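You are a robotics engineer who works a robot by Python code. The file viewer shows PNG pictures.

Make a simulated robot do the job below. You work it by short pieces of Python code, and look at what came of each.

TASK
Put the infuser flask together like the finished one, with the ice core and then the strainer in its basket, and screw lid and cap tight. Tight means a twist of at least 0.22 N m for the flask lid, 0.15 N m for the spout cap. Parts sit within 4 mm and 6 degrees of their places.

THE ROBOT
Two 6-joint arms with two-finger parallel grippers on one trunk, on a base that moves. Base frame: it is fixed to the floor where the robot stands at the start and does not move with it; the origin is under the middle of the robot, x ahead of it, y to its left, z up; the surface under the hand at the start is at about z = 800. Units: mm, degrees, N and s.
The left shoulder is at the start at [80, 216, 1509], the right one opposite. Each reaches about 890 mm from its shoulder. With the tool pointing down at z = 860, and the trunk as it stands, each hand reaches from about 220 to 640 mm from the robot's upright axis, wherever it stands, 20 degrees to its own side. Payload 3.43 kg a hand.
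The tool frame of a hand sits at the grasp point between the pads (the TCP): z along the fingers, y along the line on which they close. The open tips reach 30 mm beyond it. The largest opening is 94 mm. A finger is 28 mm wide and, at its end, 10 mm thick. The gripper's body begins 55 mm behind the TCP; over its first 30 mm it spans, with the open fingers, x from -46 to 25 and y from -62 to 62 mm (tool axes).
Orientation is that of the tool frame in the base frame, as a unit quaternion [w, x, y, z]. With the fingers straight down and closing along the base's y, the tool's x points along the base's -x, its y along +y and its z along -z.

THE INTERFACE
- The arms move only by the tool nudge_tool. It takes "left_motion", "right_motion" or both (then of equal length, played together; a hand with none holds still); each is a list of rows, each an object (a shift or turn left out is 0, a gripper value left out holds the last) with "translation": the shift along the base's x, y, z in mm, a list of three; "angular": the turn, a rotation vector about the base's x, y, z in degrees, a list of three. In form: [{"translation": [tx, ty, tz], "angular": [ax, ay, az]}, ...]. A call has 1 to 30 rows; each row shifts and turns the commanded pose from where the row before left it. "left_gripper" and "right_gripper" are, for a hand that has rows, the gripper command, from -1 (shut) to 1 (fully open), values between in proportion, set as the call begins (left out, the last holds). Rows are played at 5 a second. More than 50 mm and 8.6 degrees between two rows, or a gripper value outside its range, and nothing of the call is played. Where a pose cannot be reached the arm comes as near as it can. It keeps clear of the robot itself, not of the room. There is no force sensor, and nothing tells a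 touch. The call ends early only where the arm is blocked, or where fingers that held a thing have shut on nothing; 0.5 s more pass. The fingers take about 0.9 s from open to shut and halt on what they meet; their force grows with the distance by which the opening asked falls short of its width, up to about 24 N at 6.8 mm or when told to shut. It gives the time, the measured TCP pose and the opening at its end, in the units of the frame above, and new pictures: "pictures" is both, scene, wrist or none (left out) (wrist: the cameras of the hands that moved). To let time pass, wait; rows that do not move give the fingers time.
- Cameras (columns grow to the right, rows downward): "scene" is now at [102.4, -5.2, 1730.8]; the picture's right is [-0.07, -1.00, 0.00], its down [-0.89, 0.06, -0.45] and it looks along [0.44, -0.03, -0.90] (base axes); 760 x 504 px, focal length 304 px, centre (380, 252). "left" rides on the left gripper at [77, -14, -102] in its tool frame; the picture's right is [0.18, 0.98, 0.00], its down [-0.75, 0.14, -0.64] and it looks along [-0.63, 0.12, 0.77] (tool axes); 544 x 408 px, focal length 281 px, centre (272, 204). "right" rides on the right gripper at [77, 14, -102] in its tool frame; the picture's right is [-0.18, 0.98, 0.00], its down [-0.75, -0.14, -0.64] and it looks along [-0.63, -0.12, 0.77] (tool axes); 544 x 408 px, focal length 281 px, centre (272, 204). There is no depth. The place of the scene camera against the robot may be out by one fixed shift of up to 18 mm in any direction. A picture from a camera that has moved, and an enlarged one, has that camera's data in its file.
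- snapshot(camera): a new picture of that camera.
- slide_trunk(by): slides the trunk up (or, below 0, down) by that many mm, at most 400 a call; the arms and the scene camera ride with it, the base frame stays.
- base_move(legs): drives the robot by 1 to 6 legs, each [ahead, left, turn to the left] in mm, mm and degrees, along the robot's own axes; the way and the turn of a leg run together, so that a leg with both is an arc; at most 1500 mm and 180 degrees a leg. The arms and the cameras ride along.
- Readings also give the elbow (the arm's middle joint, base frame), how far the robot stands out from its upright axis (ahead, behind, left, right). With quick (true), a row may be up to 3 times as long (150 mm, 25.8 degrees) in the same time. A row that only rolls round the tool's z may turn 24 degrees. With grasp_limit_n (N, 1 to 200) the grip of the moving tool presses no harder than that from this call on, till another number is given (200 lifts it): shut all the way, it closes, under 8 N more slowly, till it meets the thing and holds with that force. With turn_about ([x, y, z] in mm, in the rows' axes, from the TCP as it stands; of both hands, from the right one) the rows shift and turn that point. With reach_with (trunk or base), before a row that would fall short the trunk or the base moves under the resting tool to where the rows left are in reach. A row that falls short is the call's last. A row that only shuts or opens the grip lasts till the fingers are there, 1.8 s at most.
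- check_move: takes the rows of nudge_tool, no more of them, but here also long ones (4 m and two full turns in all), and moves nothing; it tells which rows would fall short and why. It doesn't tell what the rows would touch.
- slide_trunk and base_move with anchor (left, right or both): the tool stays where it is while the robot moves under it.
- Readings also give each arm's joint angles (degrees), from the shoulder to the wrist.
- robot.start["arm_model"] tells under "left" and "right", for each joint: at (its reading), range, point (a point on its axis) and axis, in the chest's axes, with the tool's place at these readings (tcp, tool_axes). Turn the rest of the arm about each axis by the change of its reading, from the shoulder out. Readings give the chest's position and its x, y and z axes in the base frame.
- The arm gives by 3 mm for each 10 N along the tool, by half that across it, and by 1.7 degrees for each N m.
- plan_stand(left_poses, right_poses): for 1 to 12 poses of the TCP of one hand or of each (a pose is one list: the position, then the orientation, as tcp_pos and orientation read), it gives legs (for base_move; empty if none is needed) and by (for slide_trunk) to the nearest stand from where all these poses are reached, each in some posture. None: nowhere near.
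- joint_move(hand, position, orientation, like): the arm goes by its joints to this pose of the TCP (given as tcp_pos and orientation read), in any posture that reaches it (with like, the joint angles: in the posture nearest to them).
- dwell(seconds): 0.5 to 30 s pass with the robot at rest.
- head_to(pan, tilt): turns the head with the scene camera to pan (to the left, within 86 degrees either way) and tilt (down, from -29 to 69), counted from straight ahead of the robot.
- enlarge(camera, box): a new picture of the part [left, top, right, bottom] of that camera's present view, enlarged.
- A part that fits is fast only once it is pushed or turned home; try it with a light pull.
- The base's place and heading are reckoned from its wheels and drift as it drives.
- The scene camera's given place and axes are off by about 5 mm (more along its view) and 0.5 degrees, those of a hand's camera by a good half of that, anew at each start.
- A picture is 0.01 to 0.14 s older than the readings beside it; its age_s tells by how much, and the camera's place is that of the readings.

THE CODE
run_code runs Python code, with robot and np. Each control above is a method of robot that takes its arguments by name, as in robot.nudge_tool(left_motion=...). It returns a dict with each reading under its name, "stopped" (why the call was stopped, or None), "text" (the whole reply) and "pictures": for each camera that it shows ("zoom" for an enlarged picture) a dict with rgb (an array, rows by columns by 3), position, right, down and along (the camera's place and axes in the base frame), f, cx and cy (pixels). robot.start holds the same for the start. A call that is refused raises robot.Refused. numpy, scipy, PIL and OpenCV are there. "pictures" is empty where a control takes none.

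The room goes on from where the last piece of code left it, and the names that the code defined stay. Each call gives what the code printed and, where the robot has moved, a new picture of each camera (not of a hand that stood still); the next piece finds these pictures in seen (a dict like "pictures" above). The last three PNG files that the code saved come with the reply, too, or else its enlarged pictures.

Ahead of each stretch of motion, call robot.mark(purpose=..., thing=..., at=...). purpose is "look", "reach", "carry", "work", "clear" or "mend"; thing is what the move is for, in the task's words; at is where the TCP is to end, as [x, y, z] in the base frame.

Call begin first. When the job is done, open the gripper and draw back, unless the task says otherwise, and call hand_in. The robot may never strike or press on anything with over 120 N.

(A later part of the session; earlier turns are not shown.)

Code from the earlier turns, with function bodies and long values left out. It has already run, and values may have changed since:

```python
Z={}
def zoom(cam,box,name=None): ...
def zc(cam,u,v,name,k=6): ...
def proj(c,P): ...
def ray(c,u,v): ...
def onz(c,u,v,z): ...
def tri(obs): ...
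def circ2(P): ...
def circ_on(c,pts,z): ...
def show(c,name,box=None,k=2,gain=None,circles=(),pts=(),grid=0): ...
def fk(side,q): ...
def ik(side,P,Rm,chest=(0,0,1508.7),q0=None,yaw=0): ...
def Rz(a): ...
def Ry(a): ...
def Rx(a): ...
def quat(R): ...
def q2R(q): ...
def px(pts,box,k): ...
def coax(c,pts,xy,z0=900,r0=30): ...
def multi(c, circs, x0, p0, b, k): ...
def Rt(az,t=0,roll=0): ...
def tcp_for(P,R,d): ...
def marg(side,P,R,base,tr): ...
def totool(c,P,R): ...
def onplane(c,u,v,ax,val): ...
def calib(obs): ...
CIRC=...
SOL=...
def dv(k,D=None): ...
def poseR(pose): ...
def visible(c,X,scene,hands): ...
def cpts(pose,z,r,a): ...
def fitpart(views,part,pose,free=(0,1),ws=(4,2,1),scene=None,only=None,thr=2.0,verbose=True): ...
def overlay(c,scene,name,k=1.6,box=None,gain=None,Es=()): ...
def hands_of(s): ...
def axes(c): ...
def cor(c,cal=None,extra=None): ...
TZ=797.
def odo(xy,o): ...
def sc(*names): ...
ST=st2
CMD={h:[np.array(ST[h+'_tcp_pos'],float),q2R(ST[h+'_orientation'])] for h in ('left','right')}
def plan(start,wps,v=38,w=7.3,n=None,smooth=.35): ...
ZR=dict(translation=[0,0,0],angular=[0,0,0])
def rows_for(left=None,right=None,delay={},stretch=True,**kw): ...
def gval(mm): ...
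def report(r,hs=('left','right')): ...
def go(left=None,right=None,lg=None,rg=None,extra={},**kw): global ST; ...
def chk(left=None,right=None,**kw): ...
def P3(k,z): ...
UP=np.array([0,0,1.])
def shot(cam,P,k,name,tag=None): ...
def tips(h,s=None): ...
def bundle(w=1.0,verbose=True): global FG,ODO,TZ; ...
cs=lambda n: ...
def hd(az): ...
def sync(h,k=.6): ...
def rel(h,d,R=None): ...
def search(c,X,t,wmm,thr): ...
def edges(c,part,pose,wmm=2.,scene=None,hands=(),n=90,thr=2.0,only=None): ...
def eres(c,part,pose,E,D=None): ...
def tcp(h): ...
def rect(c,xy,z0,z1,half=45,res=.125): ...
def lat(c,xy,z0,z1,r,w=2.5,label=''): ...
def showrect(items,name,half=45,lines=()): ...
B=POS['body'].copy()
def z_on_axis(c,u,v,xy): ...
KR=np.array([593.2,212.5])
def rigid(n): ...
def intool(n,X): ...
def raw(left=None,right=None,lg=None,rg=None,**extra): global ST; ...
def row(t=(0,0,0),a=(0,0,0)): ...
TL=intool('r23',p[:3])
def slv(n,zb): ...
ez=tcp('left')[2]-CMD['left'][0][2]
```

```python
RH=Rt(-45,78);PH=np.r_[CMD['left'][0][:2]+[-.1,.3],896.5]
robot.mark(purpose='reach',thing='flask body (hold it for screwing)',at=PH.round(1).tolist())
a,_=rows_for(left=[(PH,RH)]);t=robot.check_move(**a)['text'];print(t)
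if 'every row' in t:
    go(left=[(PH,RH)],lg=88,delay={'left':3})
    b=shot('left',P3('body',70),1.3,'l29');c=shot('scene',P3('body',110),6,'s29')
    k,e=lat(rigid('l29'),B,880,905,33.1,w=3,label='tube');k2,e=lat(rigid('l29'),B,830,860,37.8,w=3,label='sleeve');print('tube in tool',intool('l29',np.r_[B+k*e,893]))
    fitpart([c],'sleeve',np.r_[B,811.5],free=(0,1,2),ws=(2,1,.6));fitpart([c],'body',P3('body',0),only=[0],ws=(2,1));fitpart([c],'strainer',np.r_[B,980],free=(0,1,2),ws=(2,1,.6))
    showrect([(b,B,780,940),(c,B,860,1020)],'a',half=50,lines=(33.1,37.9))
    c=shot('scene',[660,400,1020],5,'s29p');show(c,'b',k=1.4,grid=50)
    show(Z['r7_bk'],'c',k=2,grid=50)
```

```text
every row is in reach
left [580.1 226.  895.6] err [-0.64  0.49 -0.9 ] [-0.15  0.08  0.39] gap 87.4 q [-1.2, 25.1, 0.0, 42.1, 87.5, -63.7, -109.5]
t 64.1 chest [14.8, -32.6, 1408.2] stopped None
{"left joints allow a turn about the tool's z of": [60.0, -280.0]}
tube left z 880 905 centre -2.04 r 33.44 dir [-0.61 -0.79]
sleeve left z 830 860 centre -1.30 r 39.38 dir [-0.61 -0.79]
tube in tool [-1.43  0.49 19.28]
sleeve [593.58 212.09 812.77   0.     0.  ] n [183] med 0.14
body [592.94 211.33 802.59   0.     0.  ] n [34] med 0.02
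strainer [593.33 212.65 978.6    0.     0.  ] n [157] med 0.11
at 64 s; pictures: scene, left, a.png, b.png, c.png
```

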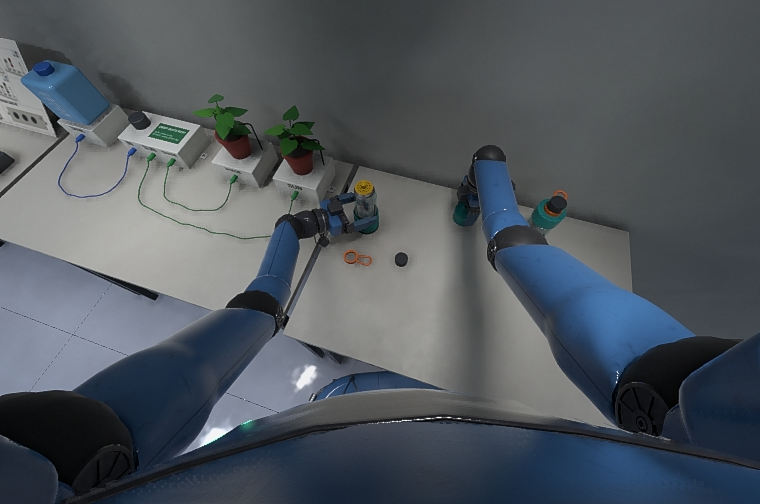

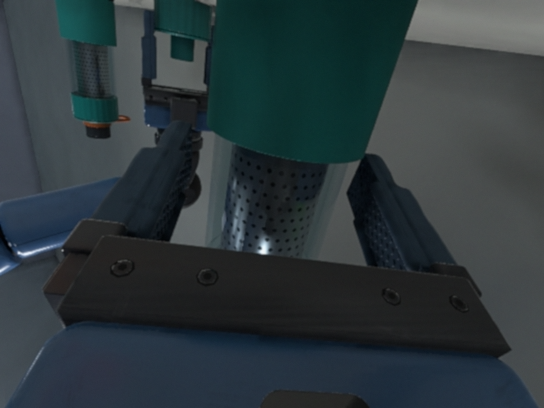

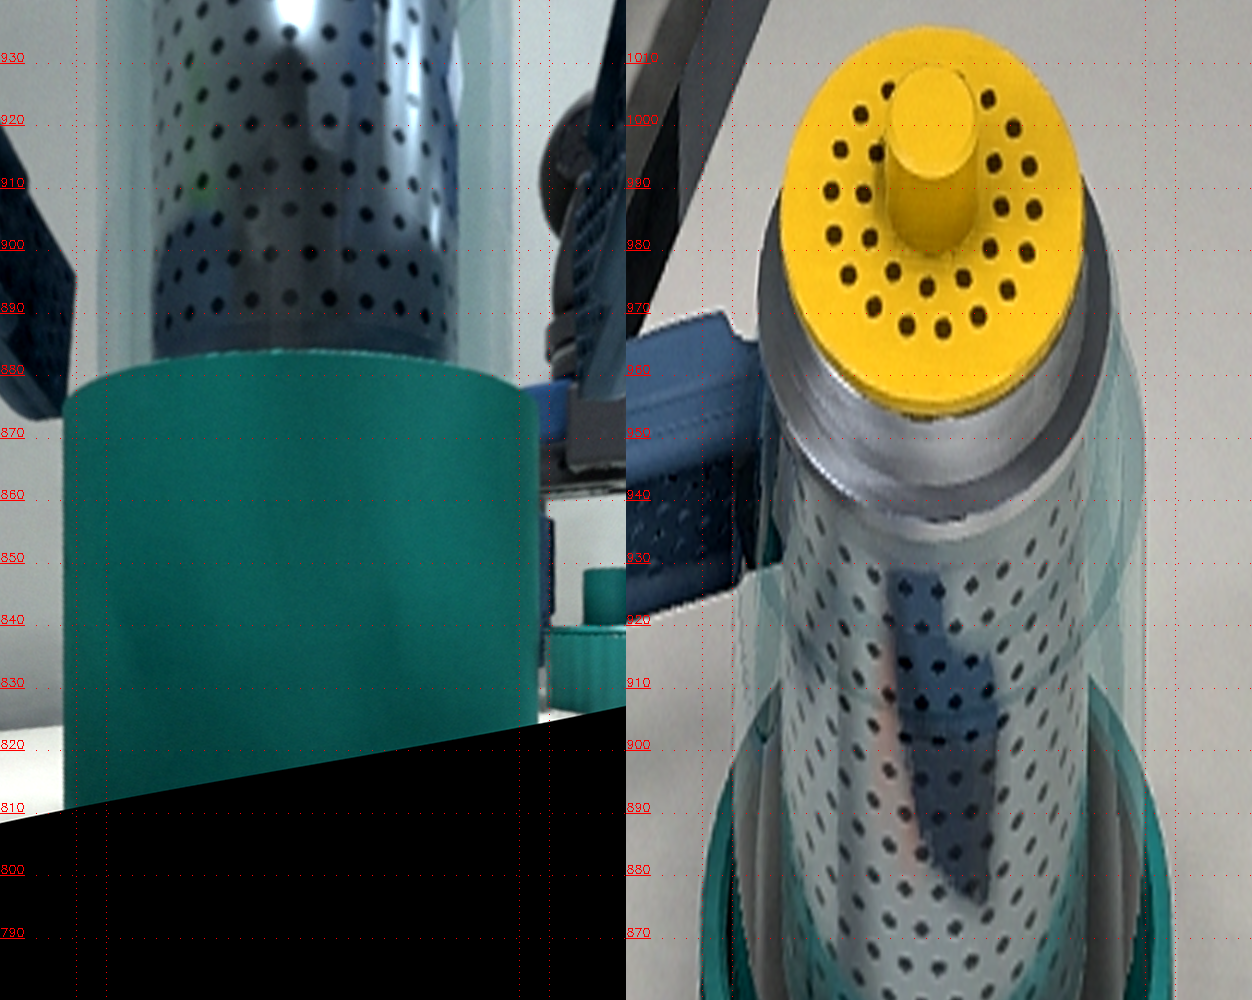

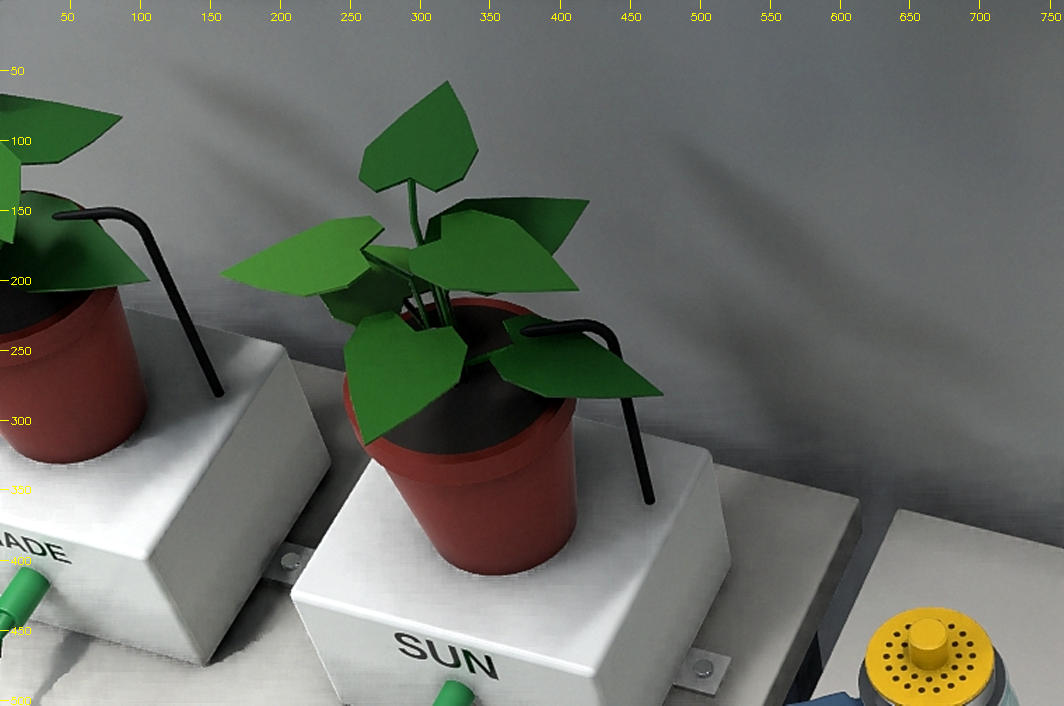

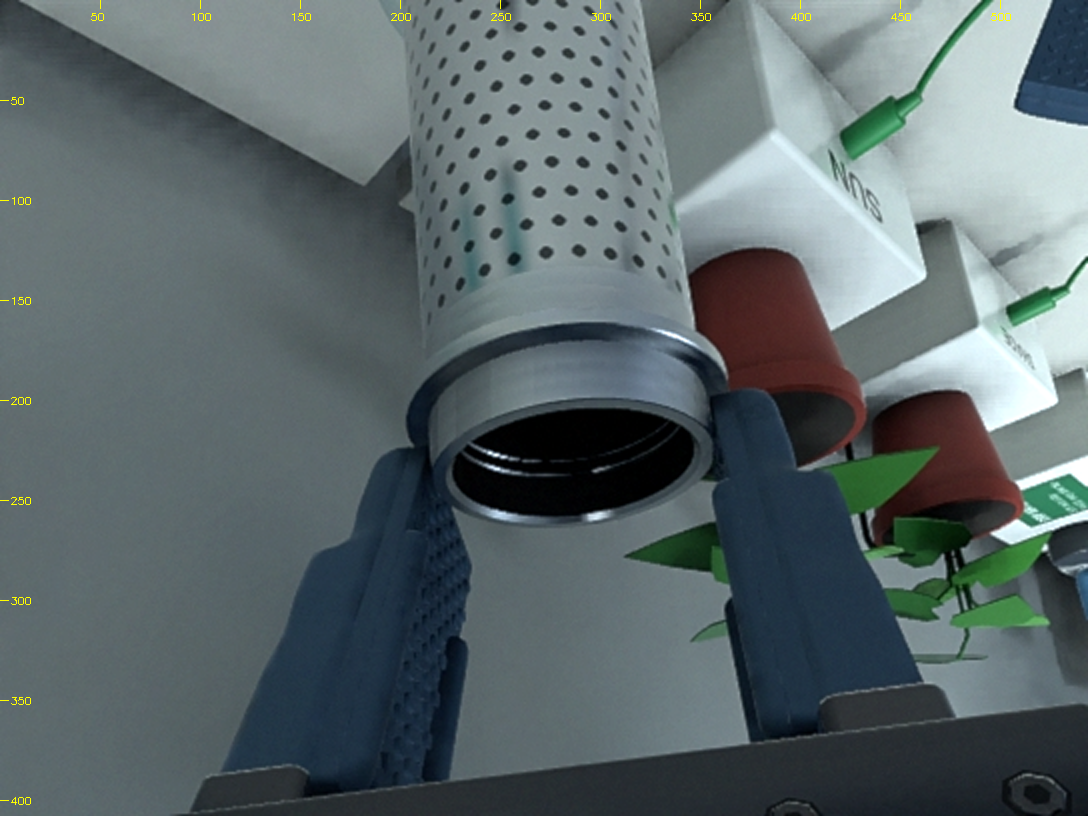

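```python
for uv in [(662,394),(578,290),(366,444)]:
    print([np.round(onz(cs('s29p'),uv[0]/1.4,uv[1]/1.4,z)).tolist() for z in (980,1040,1100)])
raw(left=[row(RH[:,1]*.3+UP*4)]+[ZR]*4,lg=0)
c=shot('scene',P3('body',110),6,'s30')
fitpart([c],'body',P3('body',0),only=[0],ws=(2,1));pS,_=fitpart([c],'strainer',np.r_[B,978.6],free=(0,1),ws=(2,1,.6))
sync('right')
RL2=Rt(207,0);PLh=np.r_[KR+pS[:2]-[593.33,212.65]+[.2,-.6],1009+45.5]
wr=[rel('right',[-4,10,50]),(np.array([680,105,1050.]),Rt(170,0)),(PLh+[35,-38,3],Rt(197,0)),(PLh,RL2)]
a,_=rows_for(right=wr);t=robot.check_move(**a)['text'];print(t)
if 'every row' in t and 62<ST['left_finger_gap']<68 and np.linalg.norm(pS[:2]-[593.33,212.65])<3:
    robot.mark(purpose='carry',thing='flask lid',at=(PLh-UP*50).round(1).tolist())
    go(right=wr)
    a=shot('right',np.r_[B,1000],1.6,'r31');c=shot('scene',np.r_[B,990],6,'s31')
    showrect([(rigid('r31'),B,900,1080),(c,B,900,1080)],'a',half=50,lines=(29,34.4));show(a,'b',k=1.6)
```

```text
[[691.0, 365.0, 980.0], [638.0, 332.0, 1040.0], [585.0, 299.0, 1100.0]]
[[735.0, 422.0, 980.0], [678.0, 384.0, 1040.0], [620.0, 346.0, 1100.0]]
[[628.0, 468.0, 980.0], [581.0, 426.0, 1040.0], [533.0, 383.0, 1100.0]]
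left [581.4 226.1 900. ] err [ 0.44  0.37 -0.5 ] [-0.03  0.23  0.1 ] gap 65.1 q [-1.2, 24.6, 0.0, 43.8, 86.8, -63.8, -108.2]
t 65.4 chest [14.5, -32.8, 1408.2] stopped None
{"left joints allow a turn about the tool's z of": [60.0, -280.0]}
body [592.86 211.31 802.59   0.     0.  ] n [39] med 0.03
strainer [593.22 212.66 978.6    0.     0.  ] n [156] med 0.11
every row is in reach
right [ 593.4  215.6 1054. ] err [ 0.11  3.69 -0.5 ] [ 0.16 -0.2  -0.07] gap 67.8 q [-21.9, 44.9, 0.0, 66.4, 0.0, -111.2, -162.4]
t 69.0 chest [14.5, -32.7, 1408.2] stopped None
{"right joints allow a turn about the tool's z of": [330.0, -10.0]}
at 69 s; pictures: scene, right, left, a.png, b.png
```

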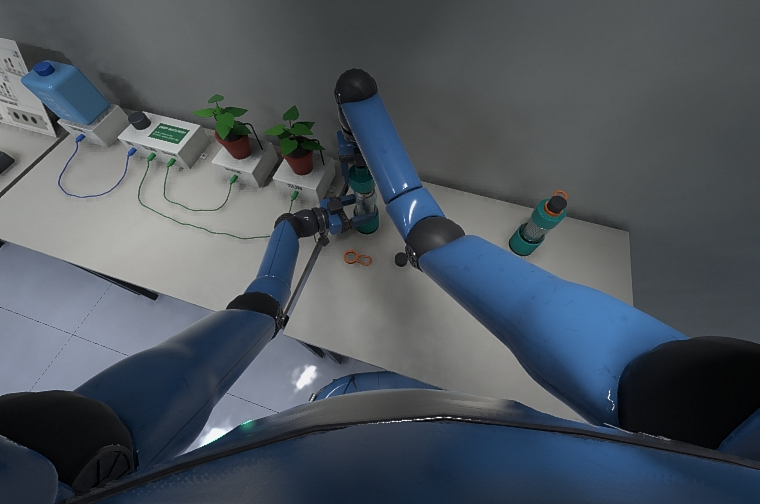

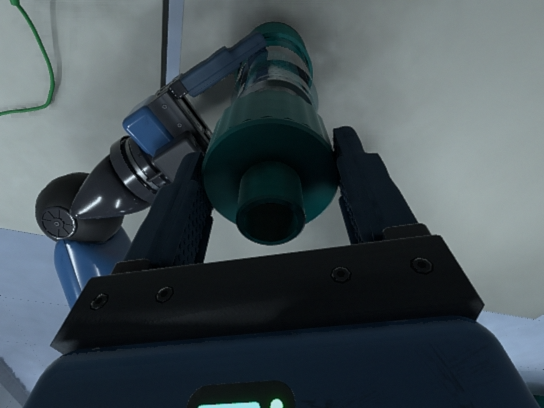

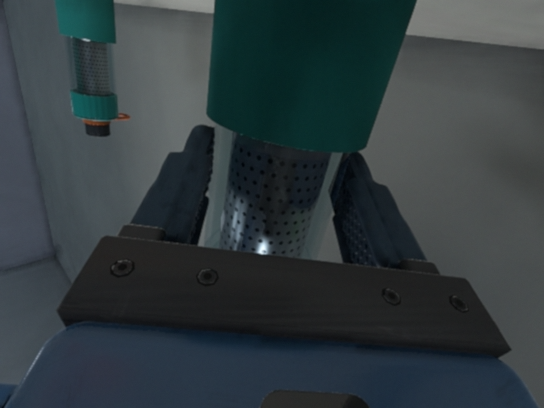

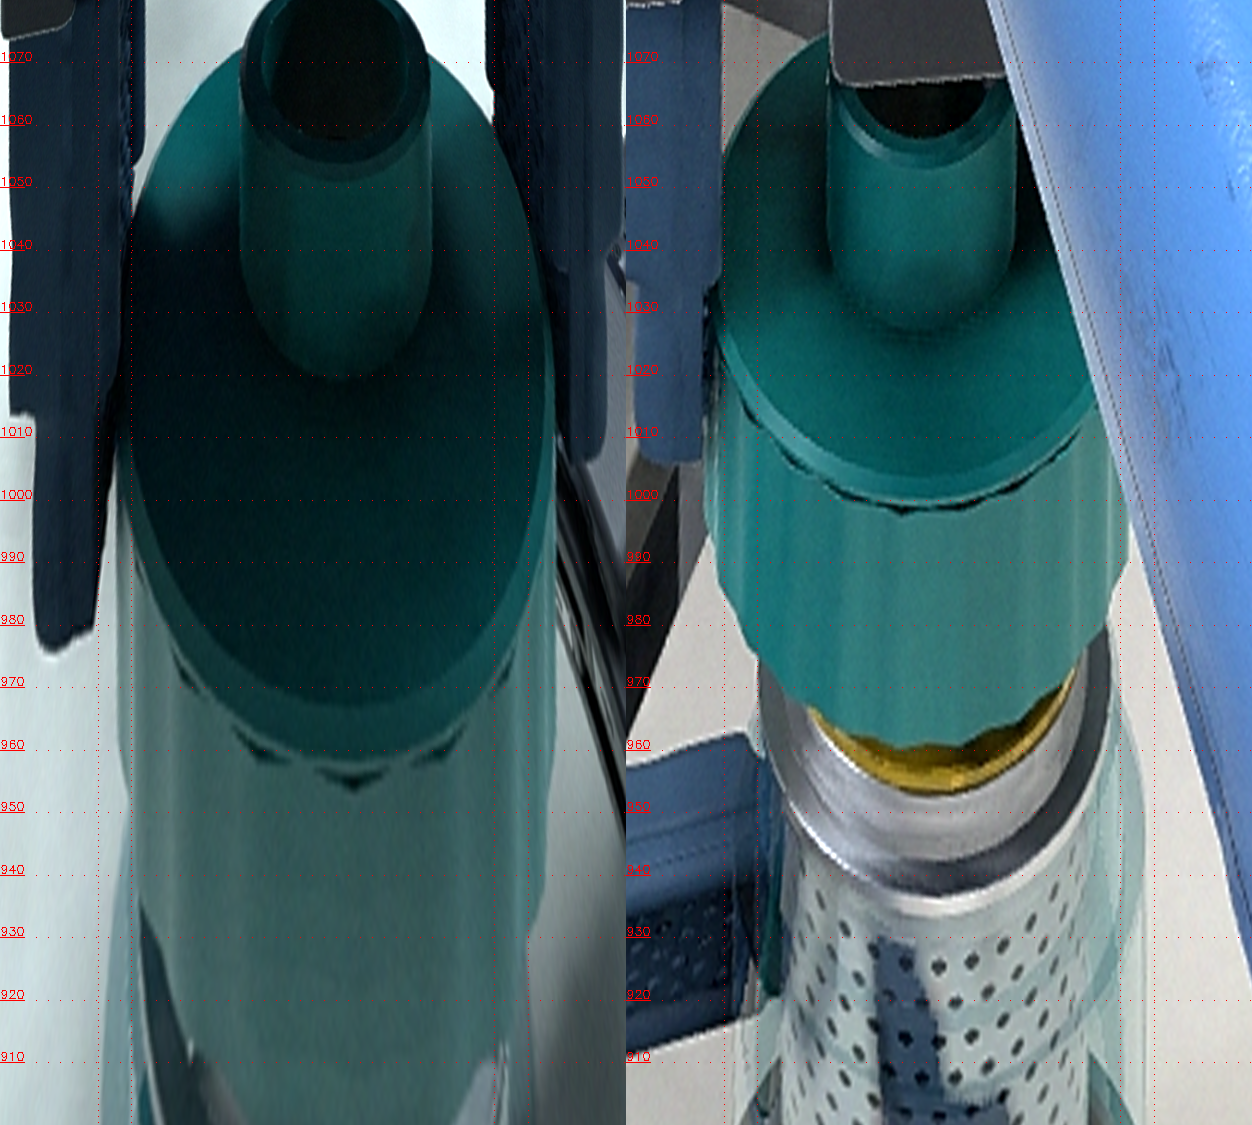

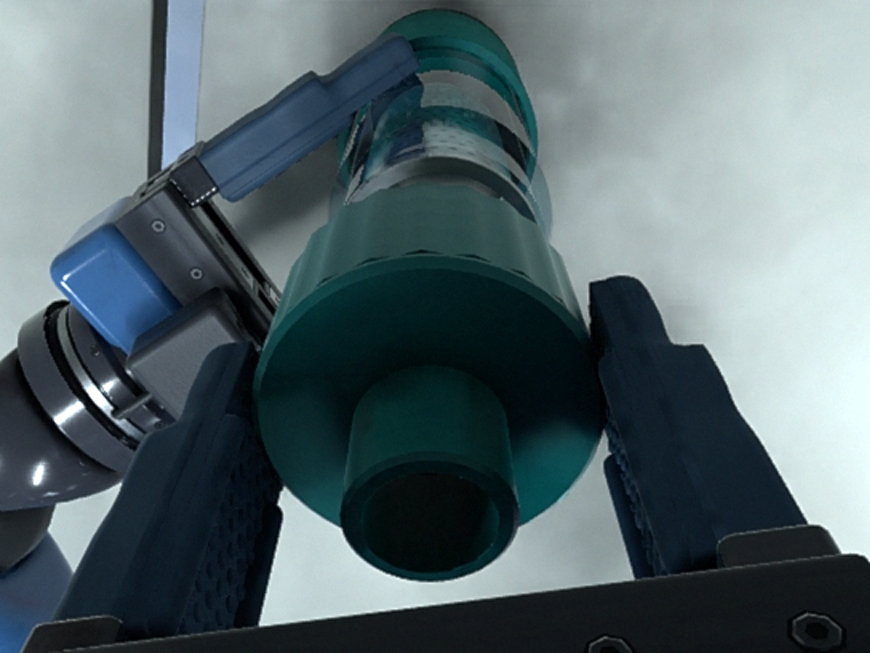

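```python
CIRC['flange']=[(-3,28.35),(0,28.35)];SOL['flange']=[(-3,0,0,28.35),(0,14,0,24.4)]
def flask_in(n,scene):
    c=rigid(n);P=Z[n]['hands'][1][0]
    p1,E1=fitpart([c],'flange',np.r_[B+[0,1],974.5],ws=(2,1,.5),scene=scene,only=[1]);p2,E2=fitpart([c],'body',P3('body',0),only=[0],ws=(3,1),scene=scene)
    print(n,'flange-tcp',p1[:2]-P[:2],'base-tcp',p2[:2]-P[:2],'tool',intool(n,p1),intool(n,p2));return c,p1,p2,E1+E2
c,p1,p2,E=flask_in('r18',{'strainer':np.r_[593.3,211.8,991]})
PLid=tcp('right')+q2R(ST['right_orientation'])@TL
a=shot('right',np.r_[B,930],3,'r31b')
c,p1,p2,E=flask_in('r31b',{'lid':PLid});overlay(c,{'flange':p1,'body':p2,'lid':PLid},'a',k=2,Es=E)
c=cs('s31');pl,E=fitpart([c],'lid',PLid,free=(0,1),ws=(3,1.5,.7));print(PLid);pf,E2=fitpart([c],'flange',np.r_[B,974.5],ws=(2,1,.5),scene={'lid':pl});overlay(c,{'flange':pf,'lid':pl},'b',k=4,box=[270,110,490,330],Es=E+E2)
```

```text
flange [592.63 211.62 974.5    0.     0.  ] n [50] med 0.07
body [592.83 211.28 802.59   0.     0.  ] n [0] med nan
r18 flange-tcp [-0.27  0.12] base-tcp [-0.07 -0.22] tool [ 0.03  0.39 56.9 ] [  0.02   0.33 228.81]
flange [591.66 213.51 974.5    0.     0.  ] n [18] med 0.16
body [596.51 212.89 802.59   0.     0.  ] n [3] med 0.02
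r31b flange-tcp [-1.74 -2.09] base-tcp [ 3.11 -2.71] tool [-2.85  1.16 79.49] [  0.46   4.08 251.41]
lid [ 591.57  214.47 1008.54    0.      0.  ] n [122] med 0.28
[ 593.81  215.8  1008.54]
flange [592.42 212.02 974.5    0.     0.  ] n [93] med 0.13
at 69 s; pictures: a.png, b.png
```

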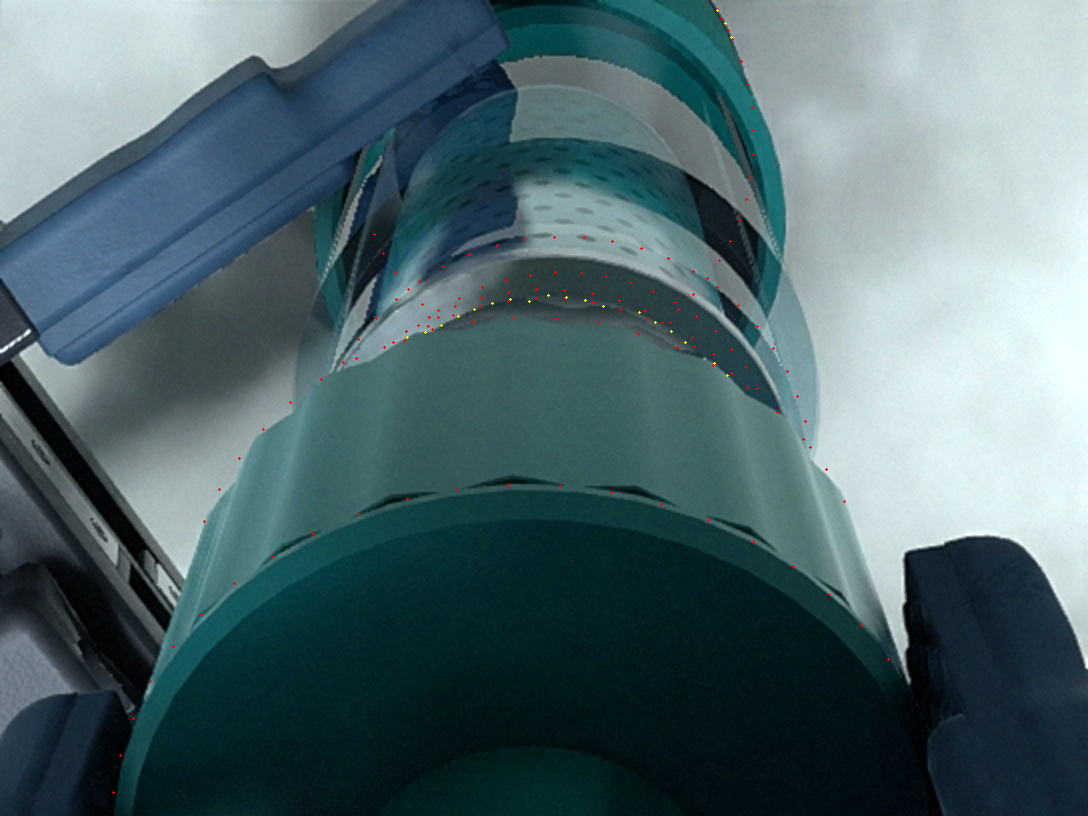

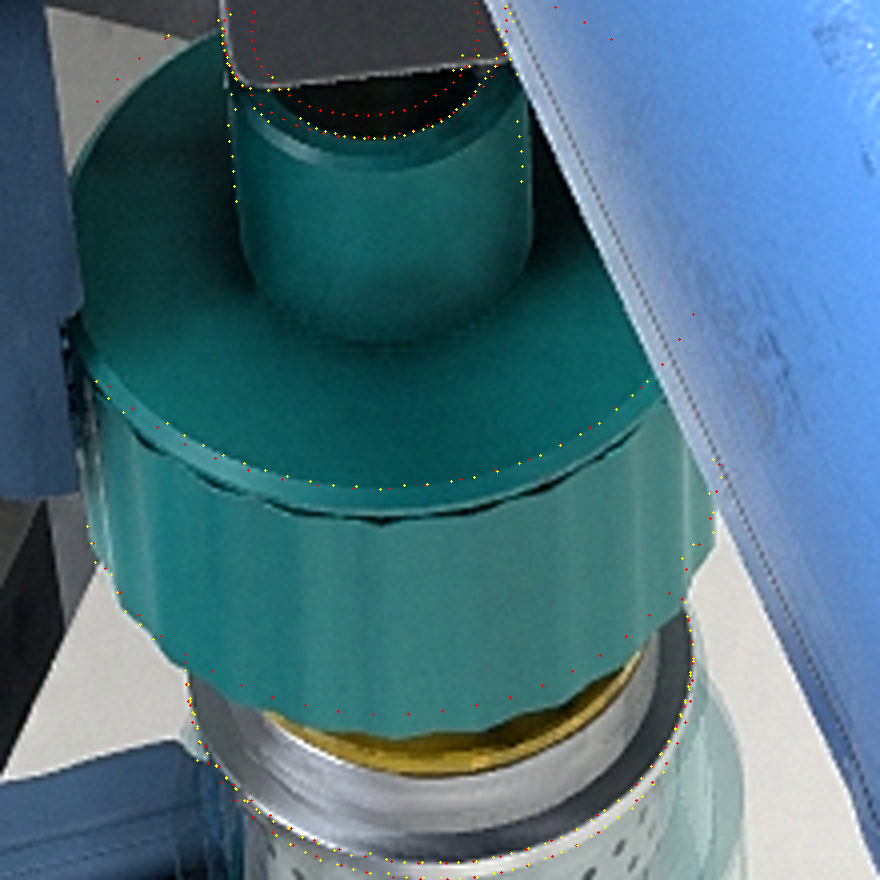

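```python
c=rigid('r31b');p1,E=fitpart([c],'flange',np.r_[595.7,215,974.5],ws=(1.5,.8,.4),scene={'lid':PLid},only=[1]);print('tool',intool('r31b',p1))
pl0,E0=fitpart([rigid('r31')],'lid',PLid,free=(0,1,2,3,4),ws=(1.5,.7));print('lid tool',intool('r31',pl0))
p2,E2=fitpart([rigid('r31')],'body',np.r_[596,214,TZ],only=[0],ws=(3,1),scene={'lid':PLid});print('base tool',intool('r31',p2))
lat(c,p1[:2],938,946,33.1,w=2,label='shoulder')
overlay(c,{'flange':p1,'lid':pl0},'a',k=2,Es=E)
c=cs('s31');pl,E=fitpart([c],'lid',[588.3,212.5,1008.5],free=(0,1),ws=(1.5,.7));overlay(c,{'flange':pf,'lid':pl},'b',k=4,box=[270,110,490,330],Es=E)
c=rigid('r18');p3,E=fitpart([c],'flange',np.r_[592.6,211.6,974.5],ws=(1,.5),scene={'strainer':np.r_[593.3,211.8,991]},only=[1]);overlay(c,{'flange':p3},'c',k=1.6,Es=E)
```

```text
flange [595.89 214.28 974.5    0.     0.  ] n [30] med 0.05
tool [ 1.28  2.39 79.5 ]
lid [ 593.77  215.9  1008.62    0.74   -0.24] n [184] med 0.15
lid tool [ 0.27 -0.06 45.38]
body [597.12 213.49 802.59   0.     0.  ] n [24] med 0.01
base tool [  1.27   3.82 251.42]
shoulder right z 938 946 centre -0.60 r 31.75 dir [-0.29  0.96]
lid [ 589.26  212.7  1008.5     0.      0.  ] n [186] med 0.19
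flange [592.63 211.62 974.5    0.     0.  ] n [50] med 0.08
at 69 s; pictures: a.png, b.png, c.png
```

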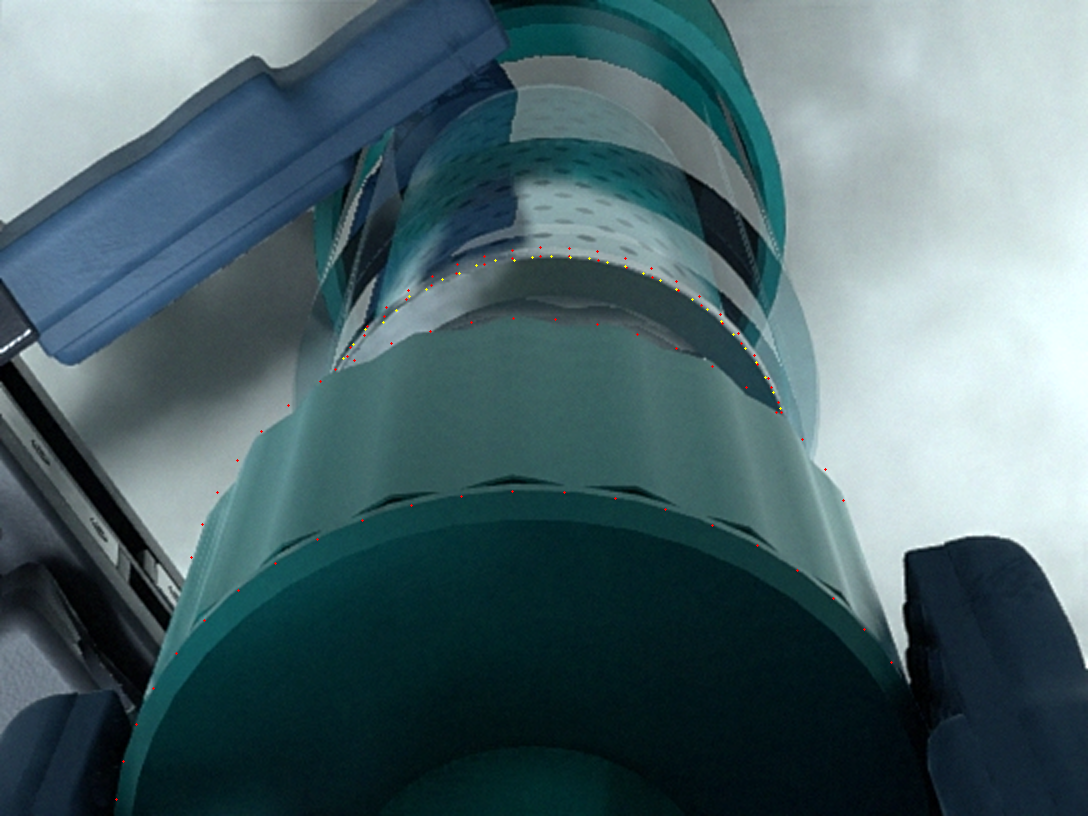

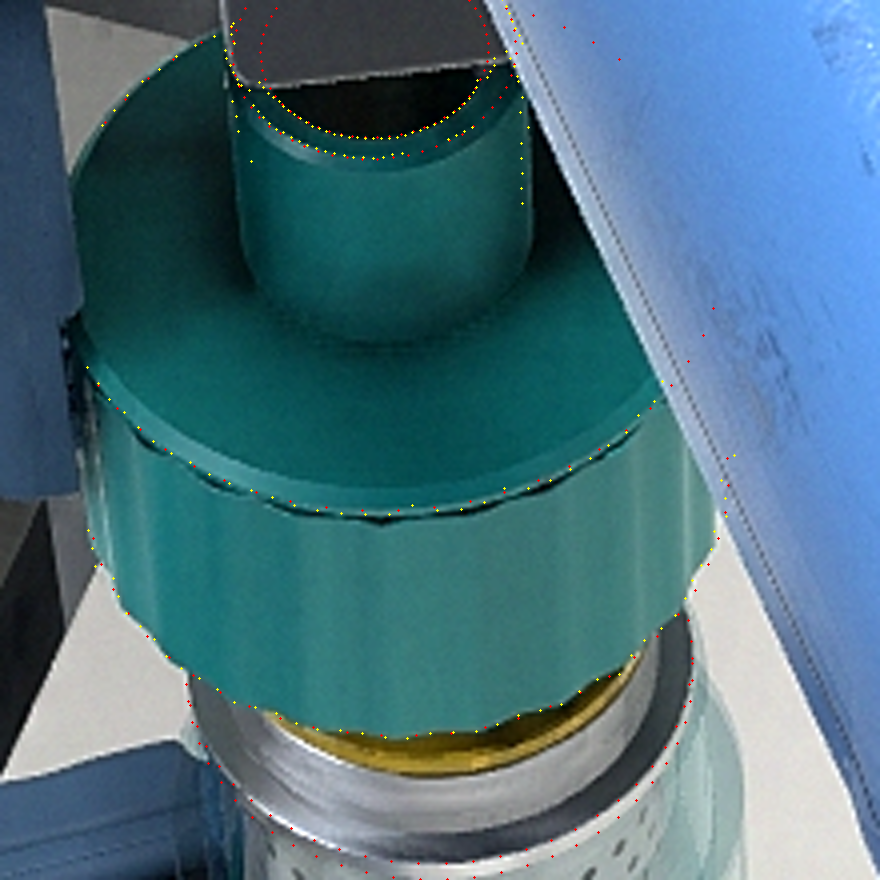

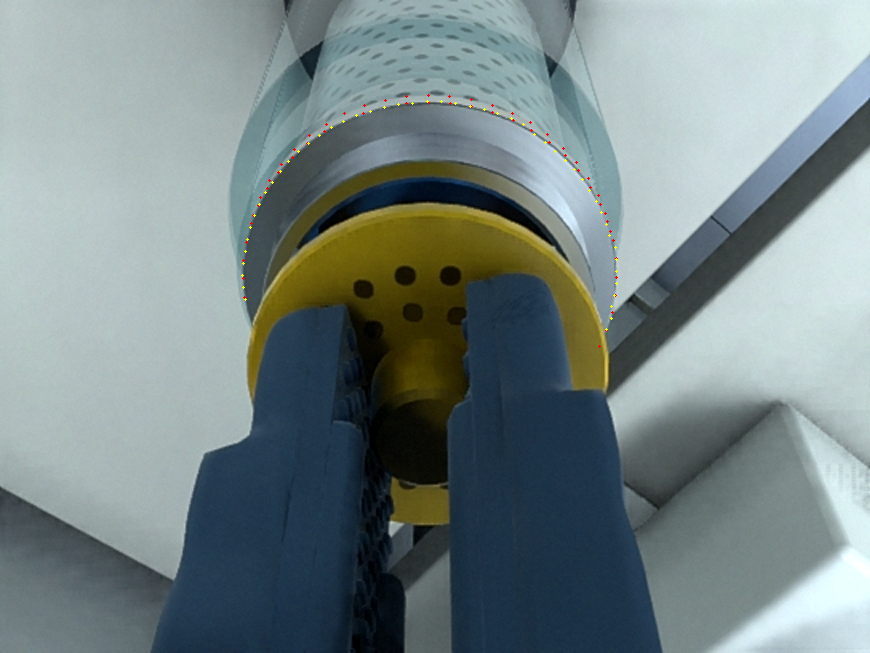

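```python
go(right=[rel('right',[2.7,-2,-12]),rel('right',[2.7,-2,-28])],v=10,smooth=.2)
def lidlook(n):
    PLid=tcp('right')+q2R(ST['right_orientation'])@TL
    shot('right',np.r_[B,PLid[2]],1.6,'r'+n);c=shot('scene',np.r_[B,970],6,'s'+n);a=rigid('r'+n)
    pl0,_=fitpart([a],'lid',PLid,free=(0,1,2),ws=(1.5,.7));print('lid tool',intool('r'+n,pl0))
    p2,_=fitpart([a],'body',np.r_[PLid[:2]+[.8,-.5],TZ],only=[0],ws=(2.5,1),scene={'lid':PLid});print('base tool',intool('r'+n,p2))
    pl,E=fitpart([c],'lid',np.r_[593.3,211.7,PLid[2]-1.5],free=(0,1),ws=(1.5,.7))
    lat(c,B,PLid[2]+42,PLid[2]+58,15,w=2.5,label='spout');lat(c,B,925,945,33.1,w=1.2,label='tube')
    showrect([(a,B,880,1050),(c,B,880,1050)],'a',half=50,lines=(15,33.1,34.6))
lidlook('32')
```

```text
right [ 596.6  211.1 1026.3] err [ 0.61  1.19 -0.2 ] [ 0.16 -0.2  -0.18] gap 67.8 q [-21.4, 43.7, 0.0, 63.7, 0.1, -107.2, -162.7]
t 70.4 chest [14.5, -32.7, 1408.2] stopped None
{"right joints allow a turn about the tool's z of": [330.0, -10.0]}
lid [597.02 210.95 981.31   0.     0.  ] n [194] med 0.19
lid tool [ 0.11  0.37 45.  ]
body [596.87 212.86 802.59   0.     0.  ] n [17] med 0.06
base tool [  0.06  -1.22 223.72]
lid [593.39 210.41 979.34   0.     0.  ] n [162] med 0.38
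spout scene z 1023 1039 centre 2.12 r 15.12 dir [ 0.39 -0.92]
tube scene z 925 945 centre -0.05 r 33.12 dir [ 0.39 -0.92]
at 70 s; pictures: scene, right, a.png
```

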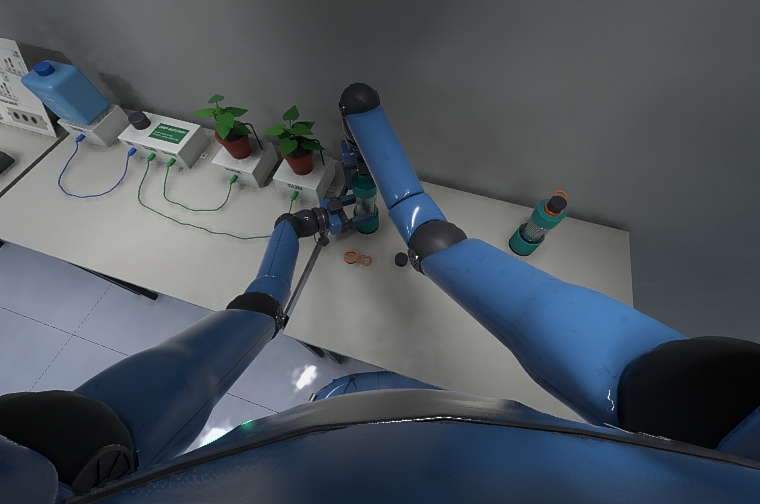

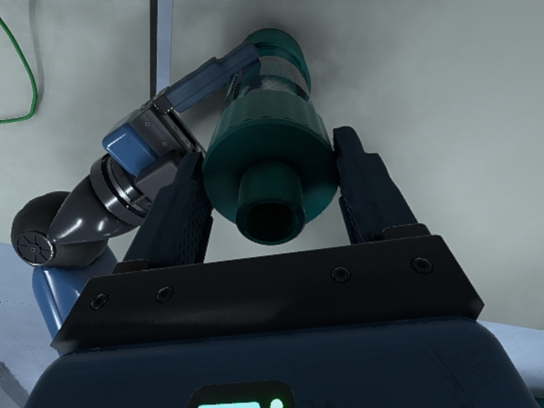

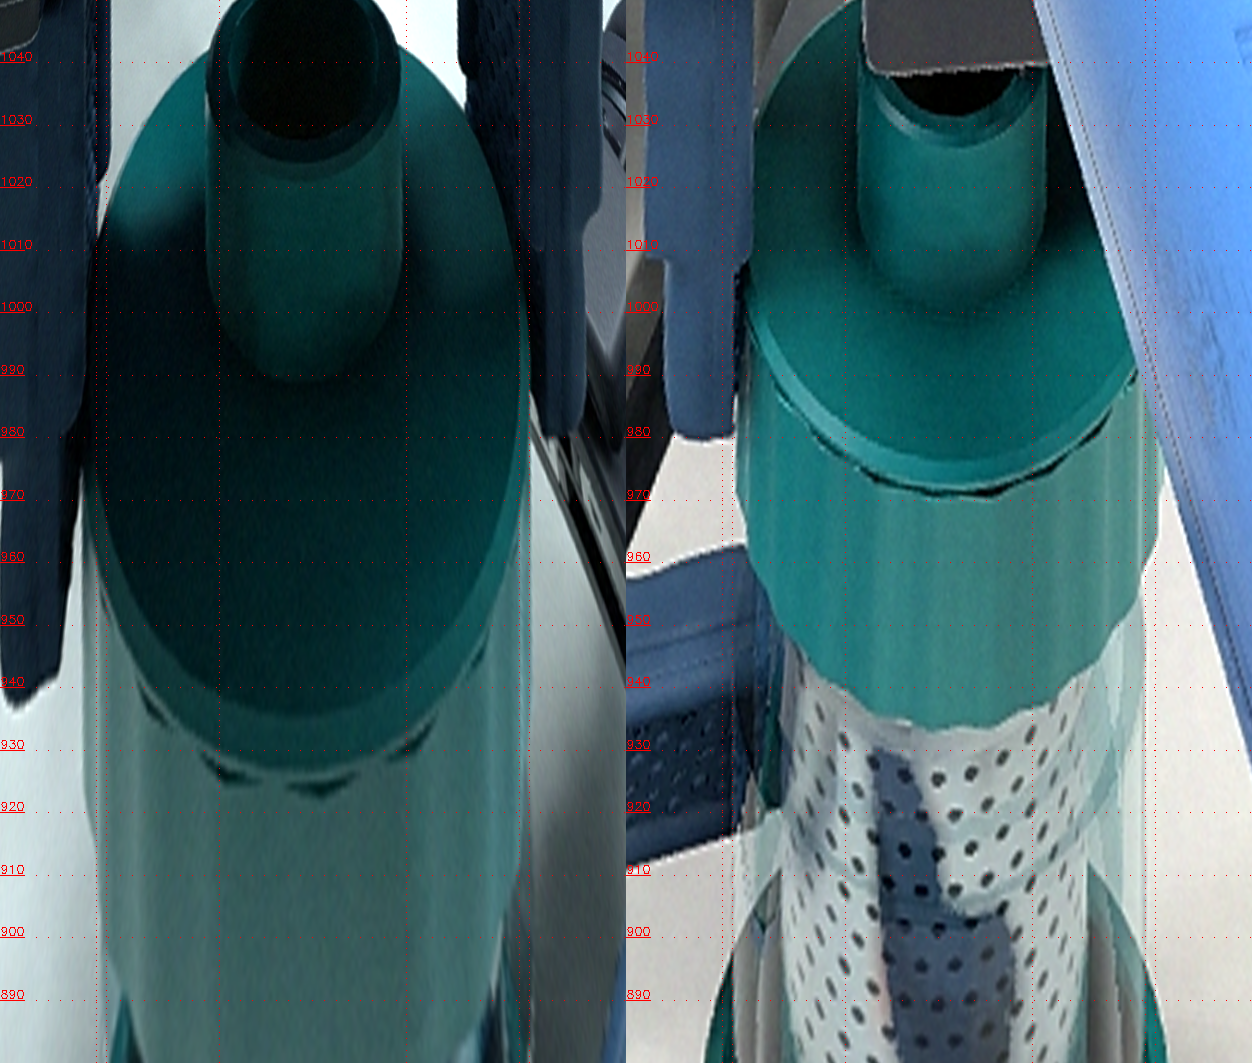

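```python
raw(right=[row([-.5,1.1,-1.5]),row([-.2,.45,-2])])
lidlook('33')
```

```text
right [ 596.3  212.4 1022.8] err [ 1.01  0.94 -0.2 ] [ 0.16 -0.2  -0.18] gap 67.8 q [-21.6, 43.6, 0.0, 63.2, 0.1, -106.6, -162.5]
t 71.1 chest [14.5, -32.7, 1408.2] stopped None
{"right joints allow a turn about the tool's z of": [330.0, -10.0]}
lid [596.63 212.21 977.66   0.     0.  ] n [197] med 0.18
lid tool [ 0.01  0.37 45.14]
body [598.04 212.35 802.59   0.     0.  ] n [18] med 0.04
base tool [  0.57   1.05 220.22]
lid [592.37 211.29 975.84   0.     0.  ] n [179] med 0.22
spout scene z 1019 1035 centre -0.12 r 15.12 dir [ 0.39 -0.92]
tube scene z 925 945 centre -0.05 r 33.12 dir [ 0.39 -0.92]
at 71 s; pictures: scene, right, a.png
```

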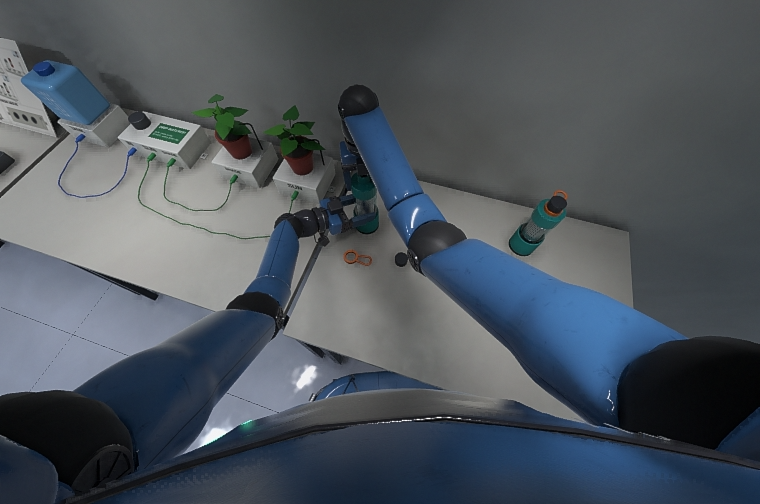

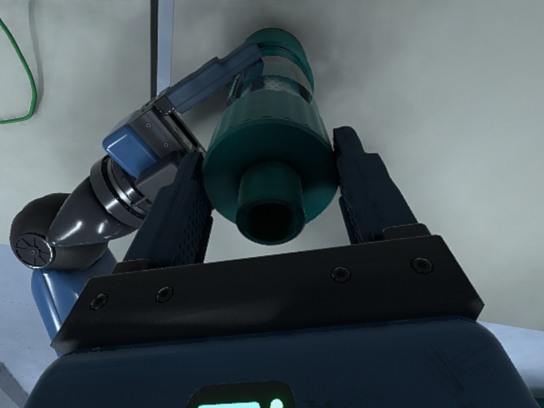

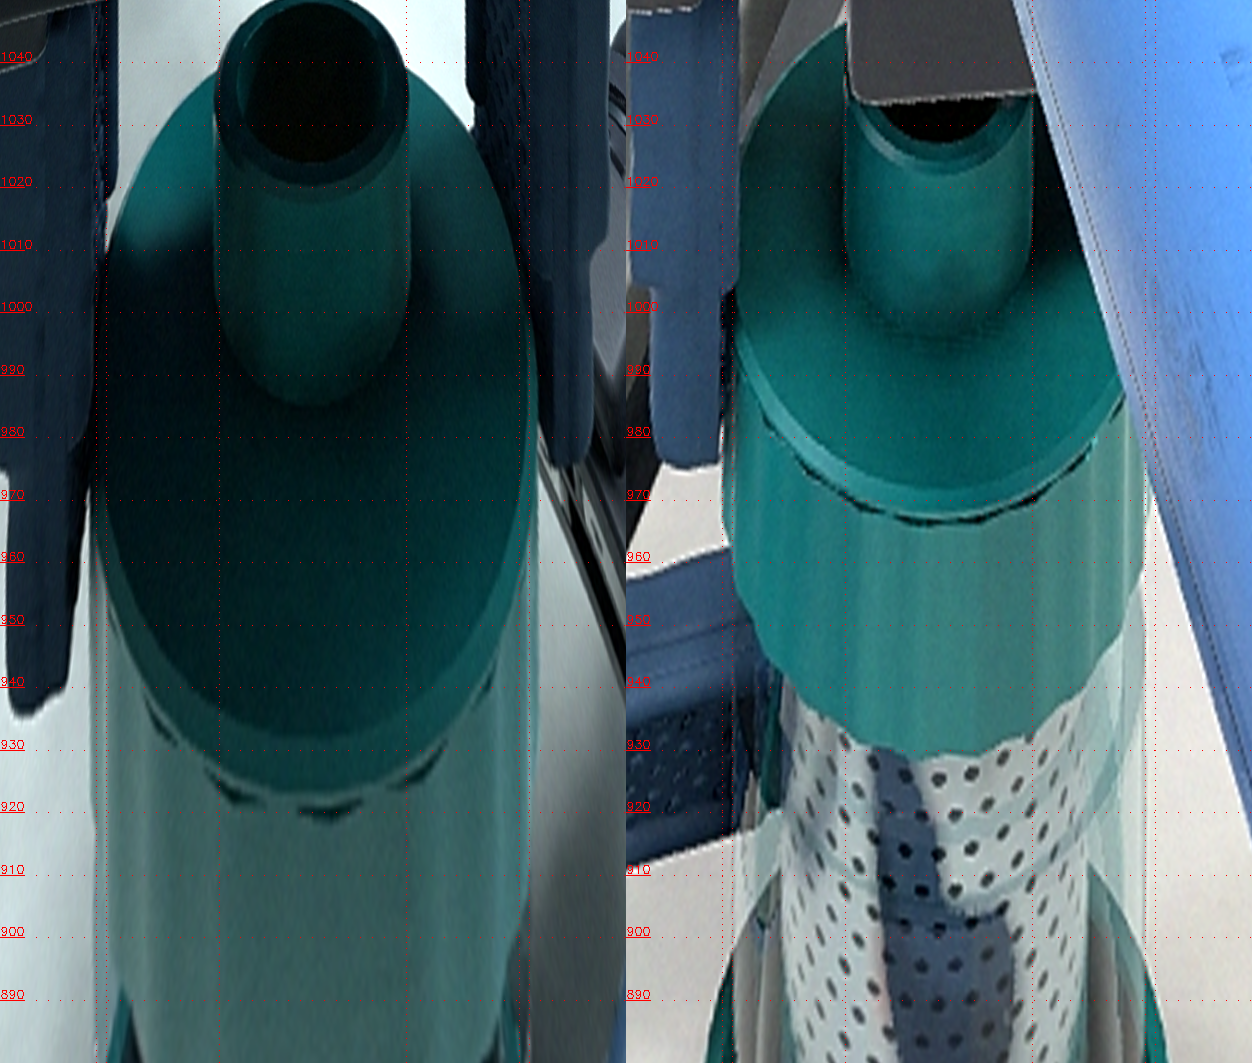

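```python
def ez(h='right'): return tcp(h)[2]-CMD[h][0][2]
for dz,dx in [(7,.5),(5,0),(4,0),(3,0),(3,0)]:
    raw(right=[row([dx,0,-dz/2]),row([0,0,-dz/2])])
    if ez()>1.6 or ST['stopped']: break
report(ST,['left'])
lidlook('34')
```

```text
right [ 596.7  213.9 1014.3] err [ 0.91  2.44 -1.7 ] [ 0.16 -0.2  -0.18] gap 67.8 q [-21.5, 43.5, 0.0, 62.1, 0.1, -105.3, -162.6]
t 71.9 chest [14.5, -32.7, 1408.2] stopped None
{"right joints allow a turn about the tool's z of": [330.0, -10.0]}
right [ 597.4  212.1 1009.9] err [ 1.61  0.64 -1.1 ] [ 0.03 -0.11 -0.18] gap 67.8 q [-21.5, 43.4, 0.0, 61.4, 0.1, -104.6, -162.6]
t 72.6 chest [14.5, -32.7, 1408.2] stopped None
{"right joints allow a turn about the tool's z of": [330.0, -10.0]}
right [ 596.2  212.7 1007. ] err [0.41 1.24 0.  ] [ 0.05 -0.22 -0.18] gap 67.8 q [-21.6, 43.3, 0.0, 61.0, -0.1, -104.1, -162.6]
t 73.3 chest [14.5, -32.7, 1408.2] stopped None
{"right joints allow a turn about the tool's z of": [330.0, -10.0]}
right [ 596.2  212.7 1007. ] err [0.41 1.24 3.  ] [ 0.05 -0.22 -0.18] gap 67.8 q [-21.6, 43.4, 0.0, 60.7, 0.0, -104.0, -162.6]
t 73.9 chest [14.2, -33.1, 1408.5] stopped None
{"right joints allow a turn about the tool's z of": [330.0, -10.0]}
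left [581.4 226.1 899.9] err [ 0.44  0.37 -0.6 ] [-0.15  0.18  0.06] gap 65.2 q [-1.2, 24.8, 0.0, 43.3, 87.0, -63.8, -108.4]
t 73.9 chest [14.2, -33.1, 1408.5] stopped None
{"right joints allow a turn about the tool's z of": [330.0, -10.0]}
lid [596.48 212.47 961.52   0.     0.  ] n [206] med 0.15
lid tool [-0.03  0.29 45.48]
body [596.72 212.5  802.59   0.     0.  ] n [25] med 0.01
base tool [ -0.42   0.22 204.41]
lid [593.43 211.62 960.04   0.     0.  ] n [170] med 0.2
spout scene z 1004 1020 centre -0.12 r 15.12 dir [ 0.39 -0.92]
tube scene z 925 945 centre -0.18 r 33.12 dir [ 0.39 -0.92]
at 74 s; pictures: scene, right, a.png
```

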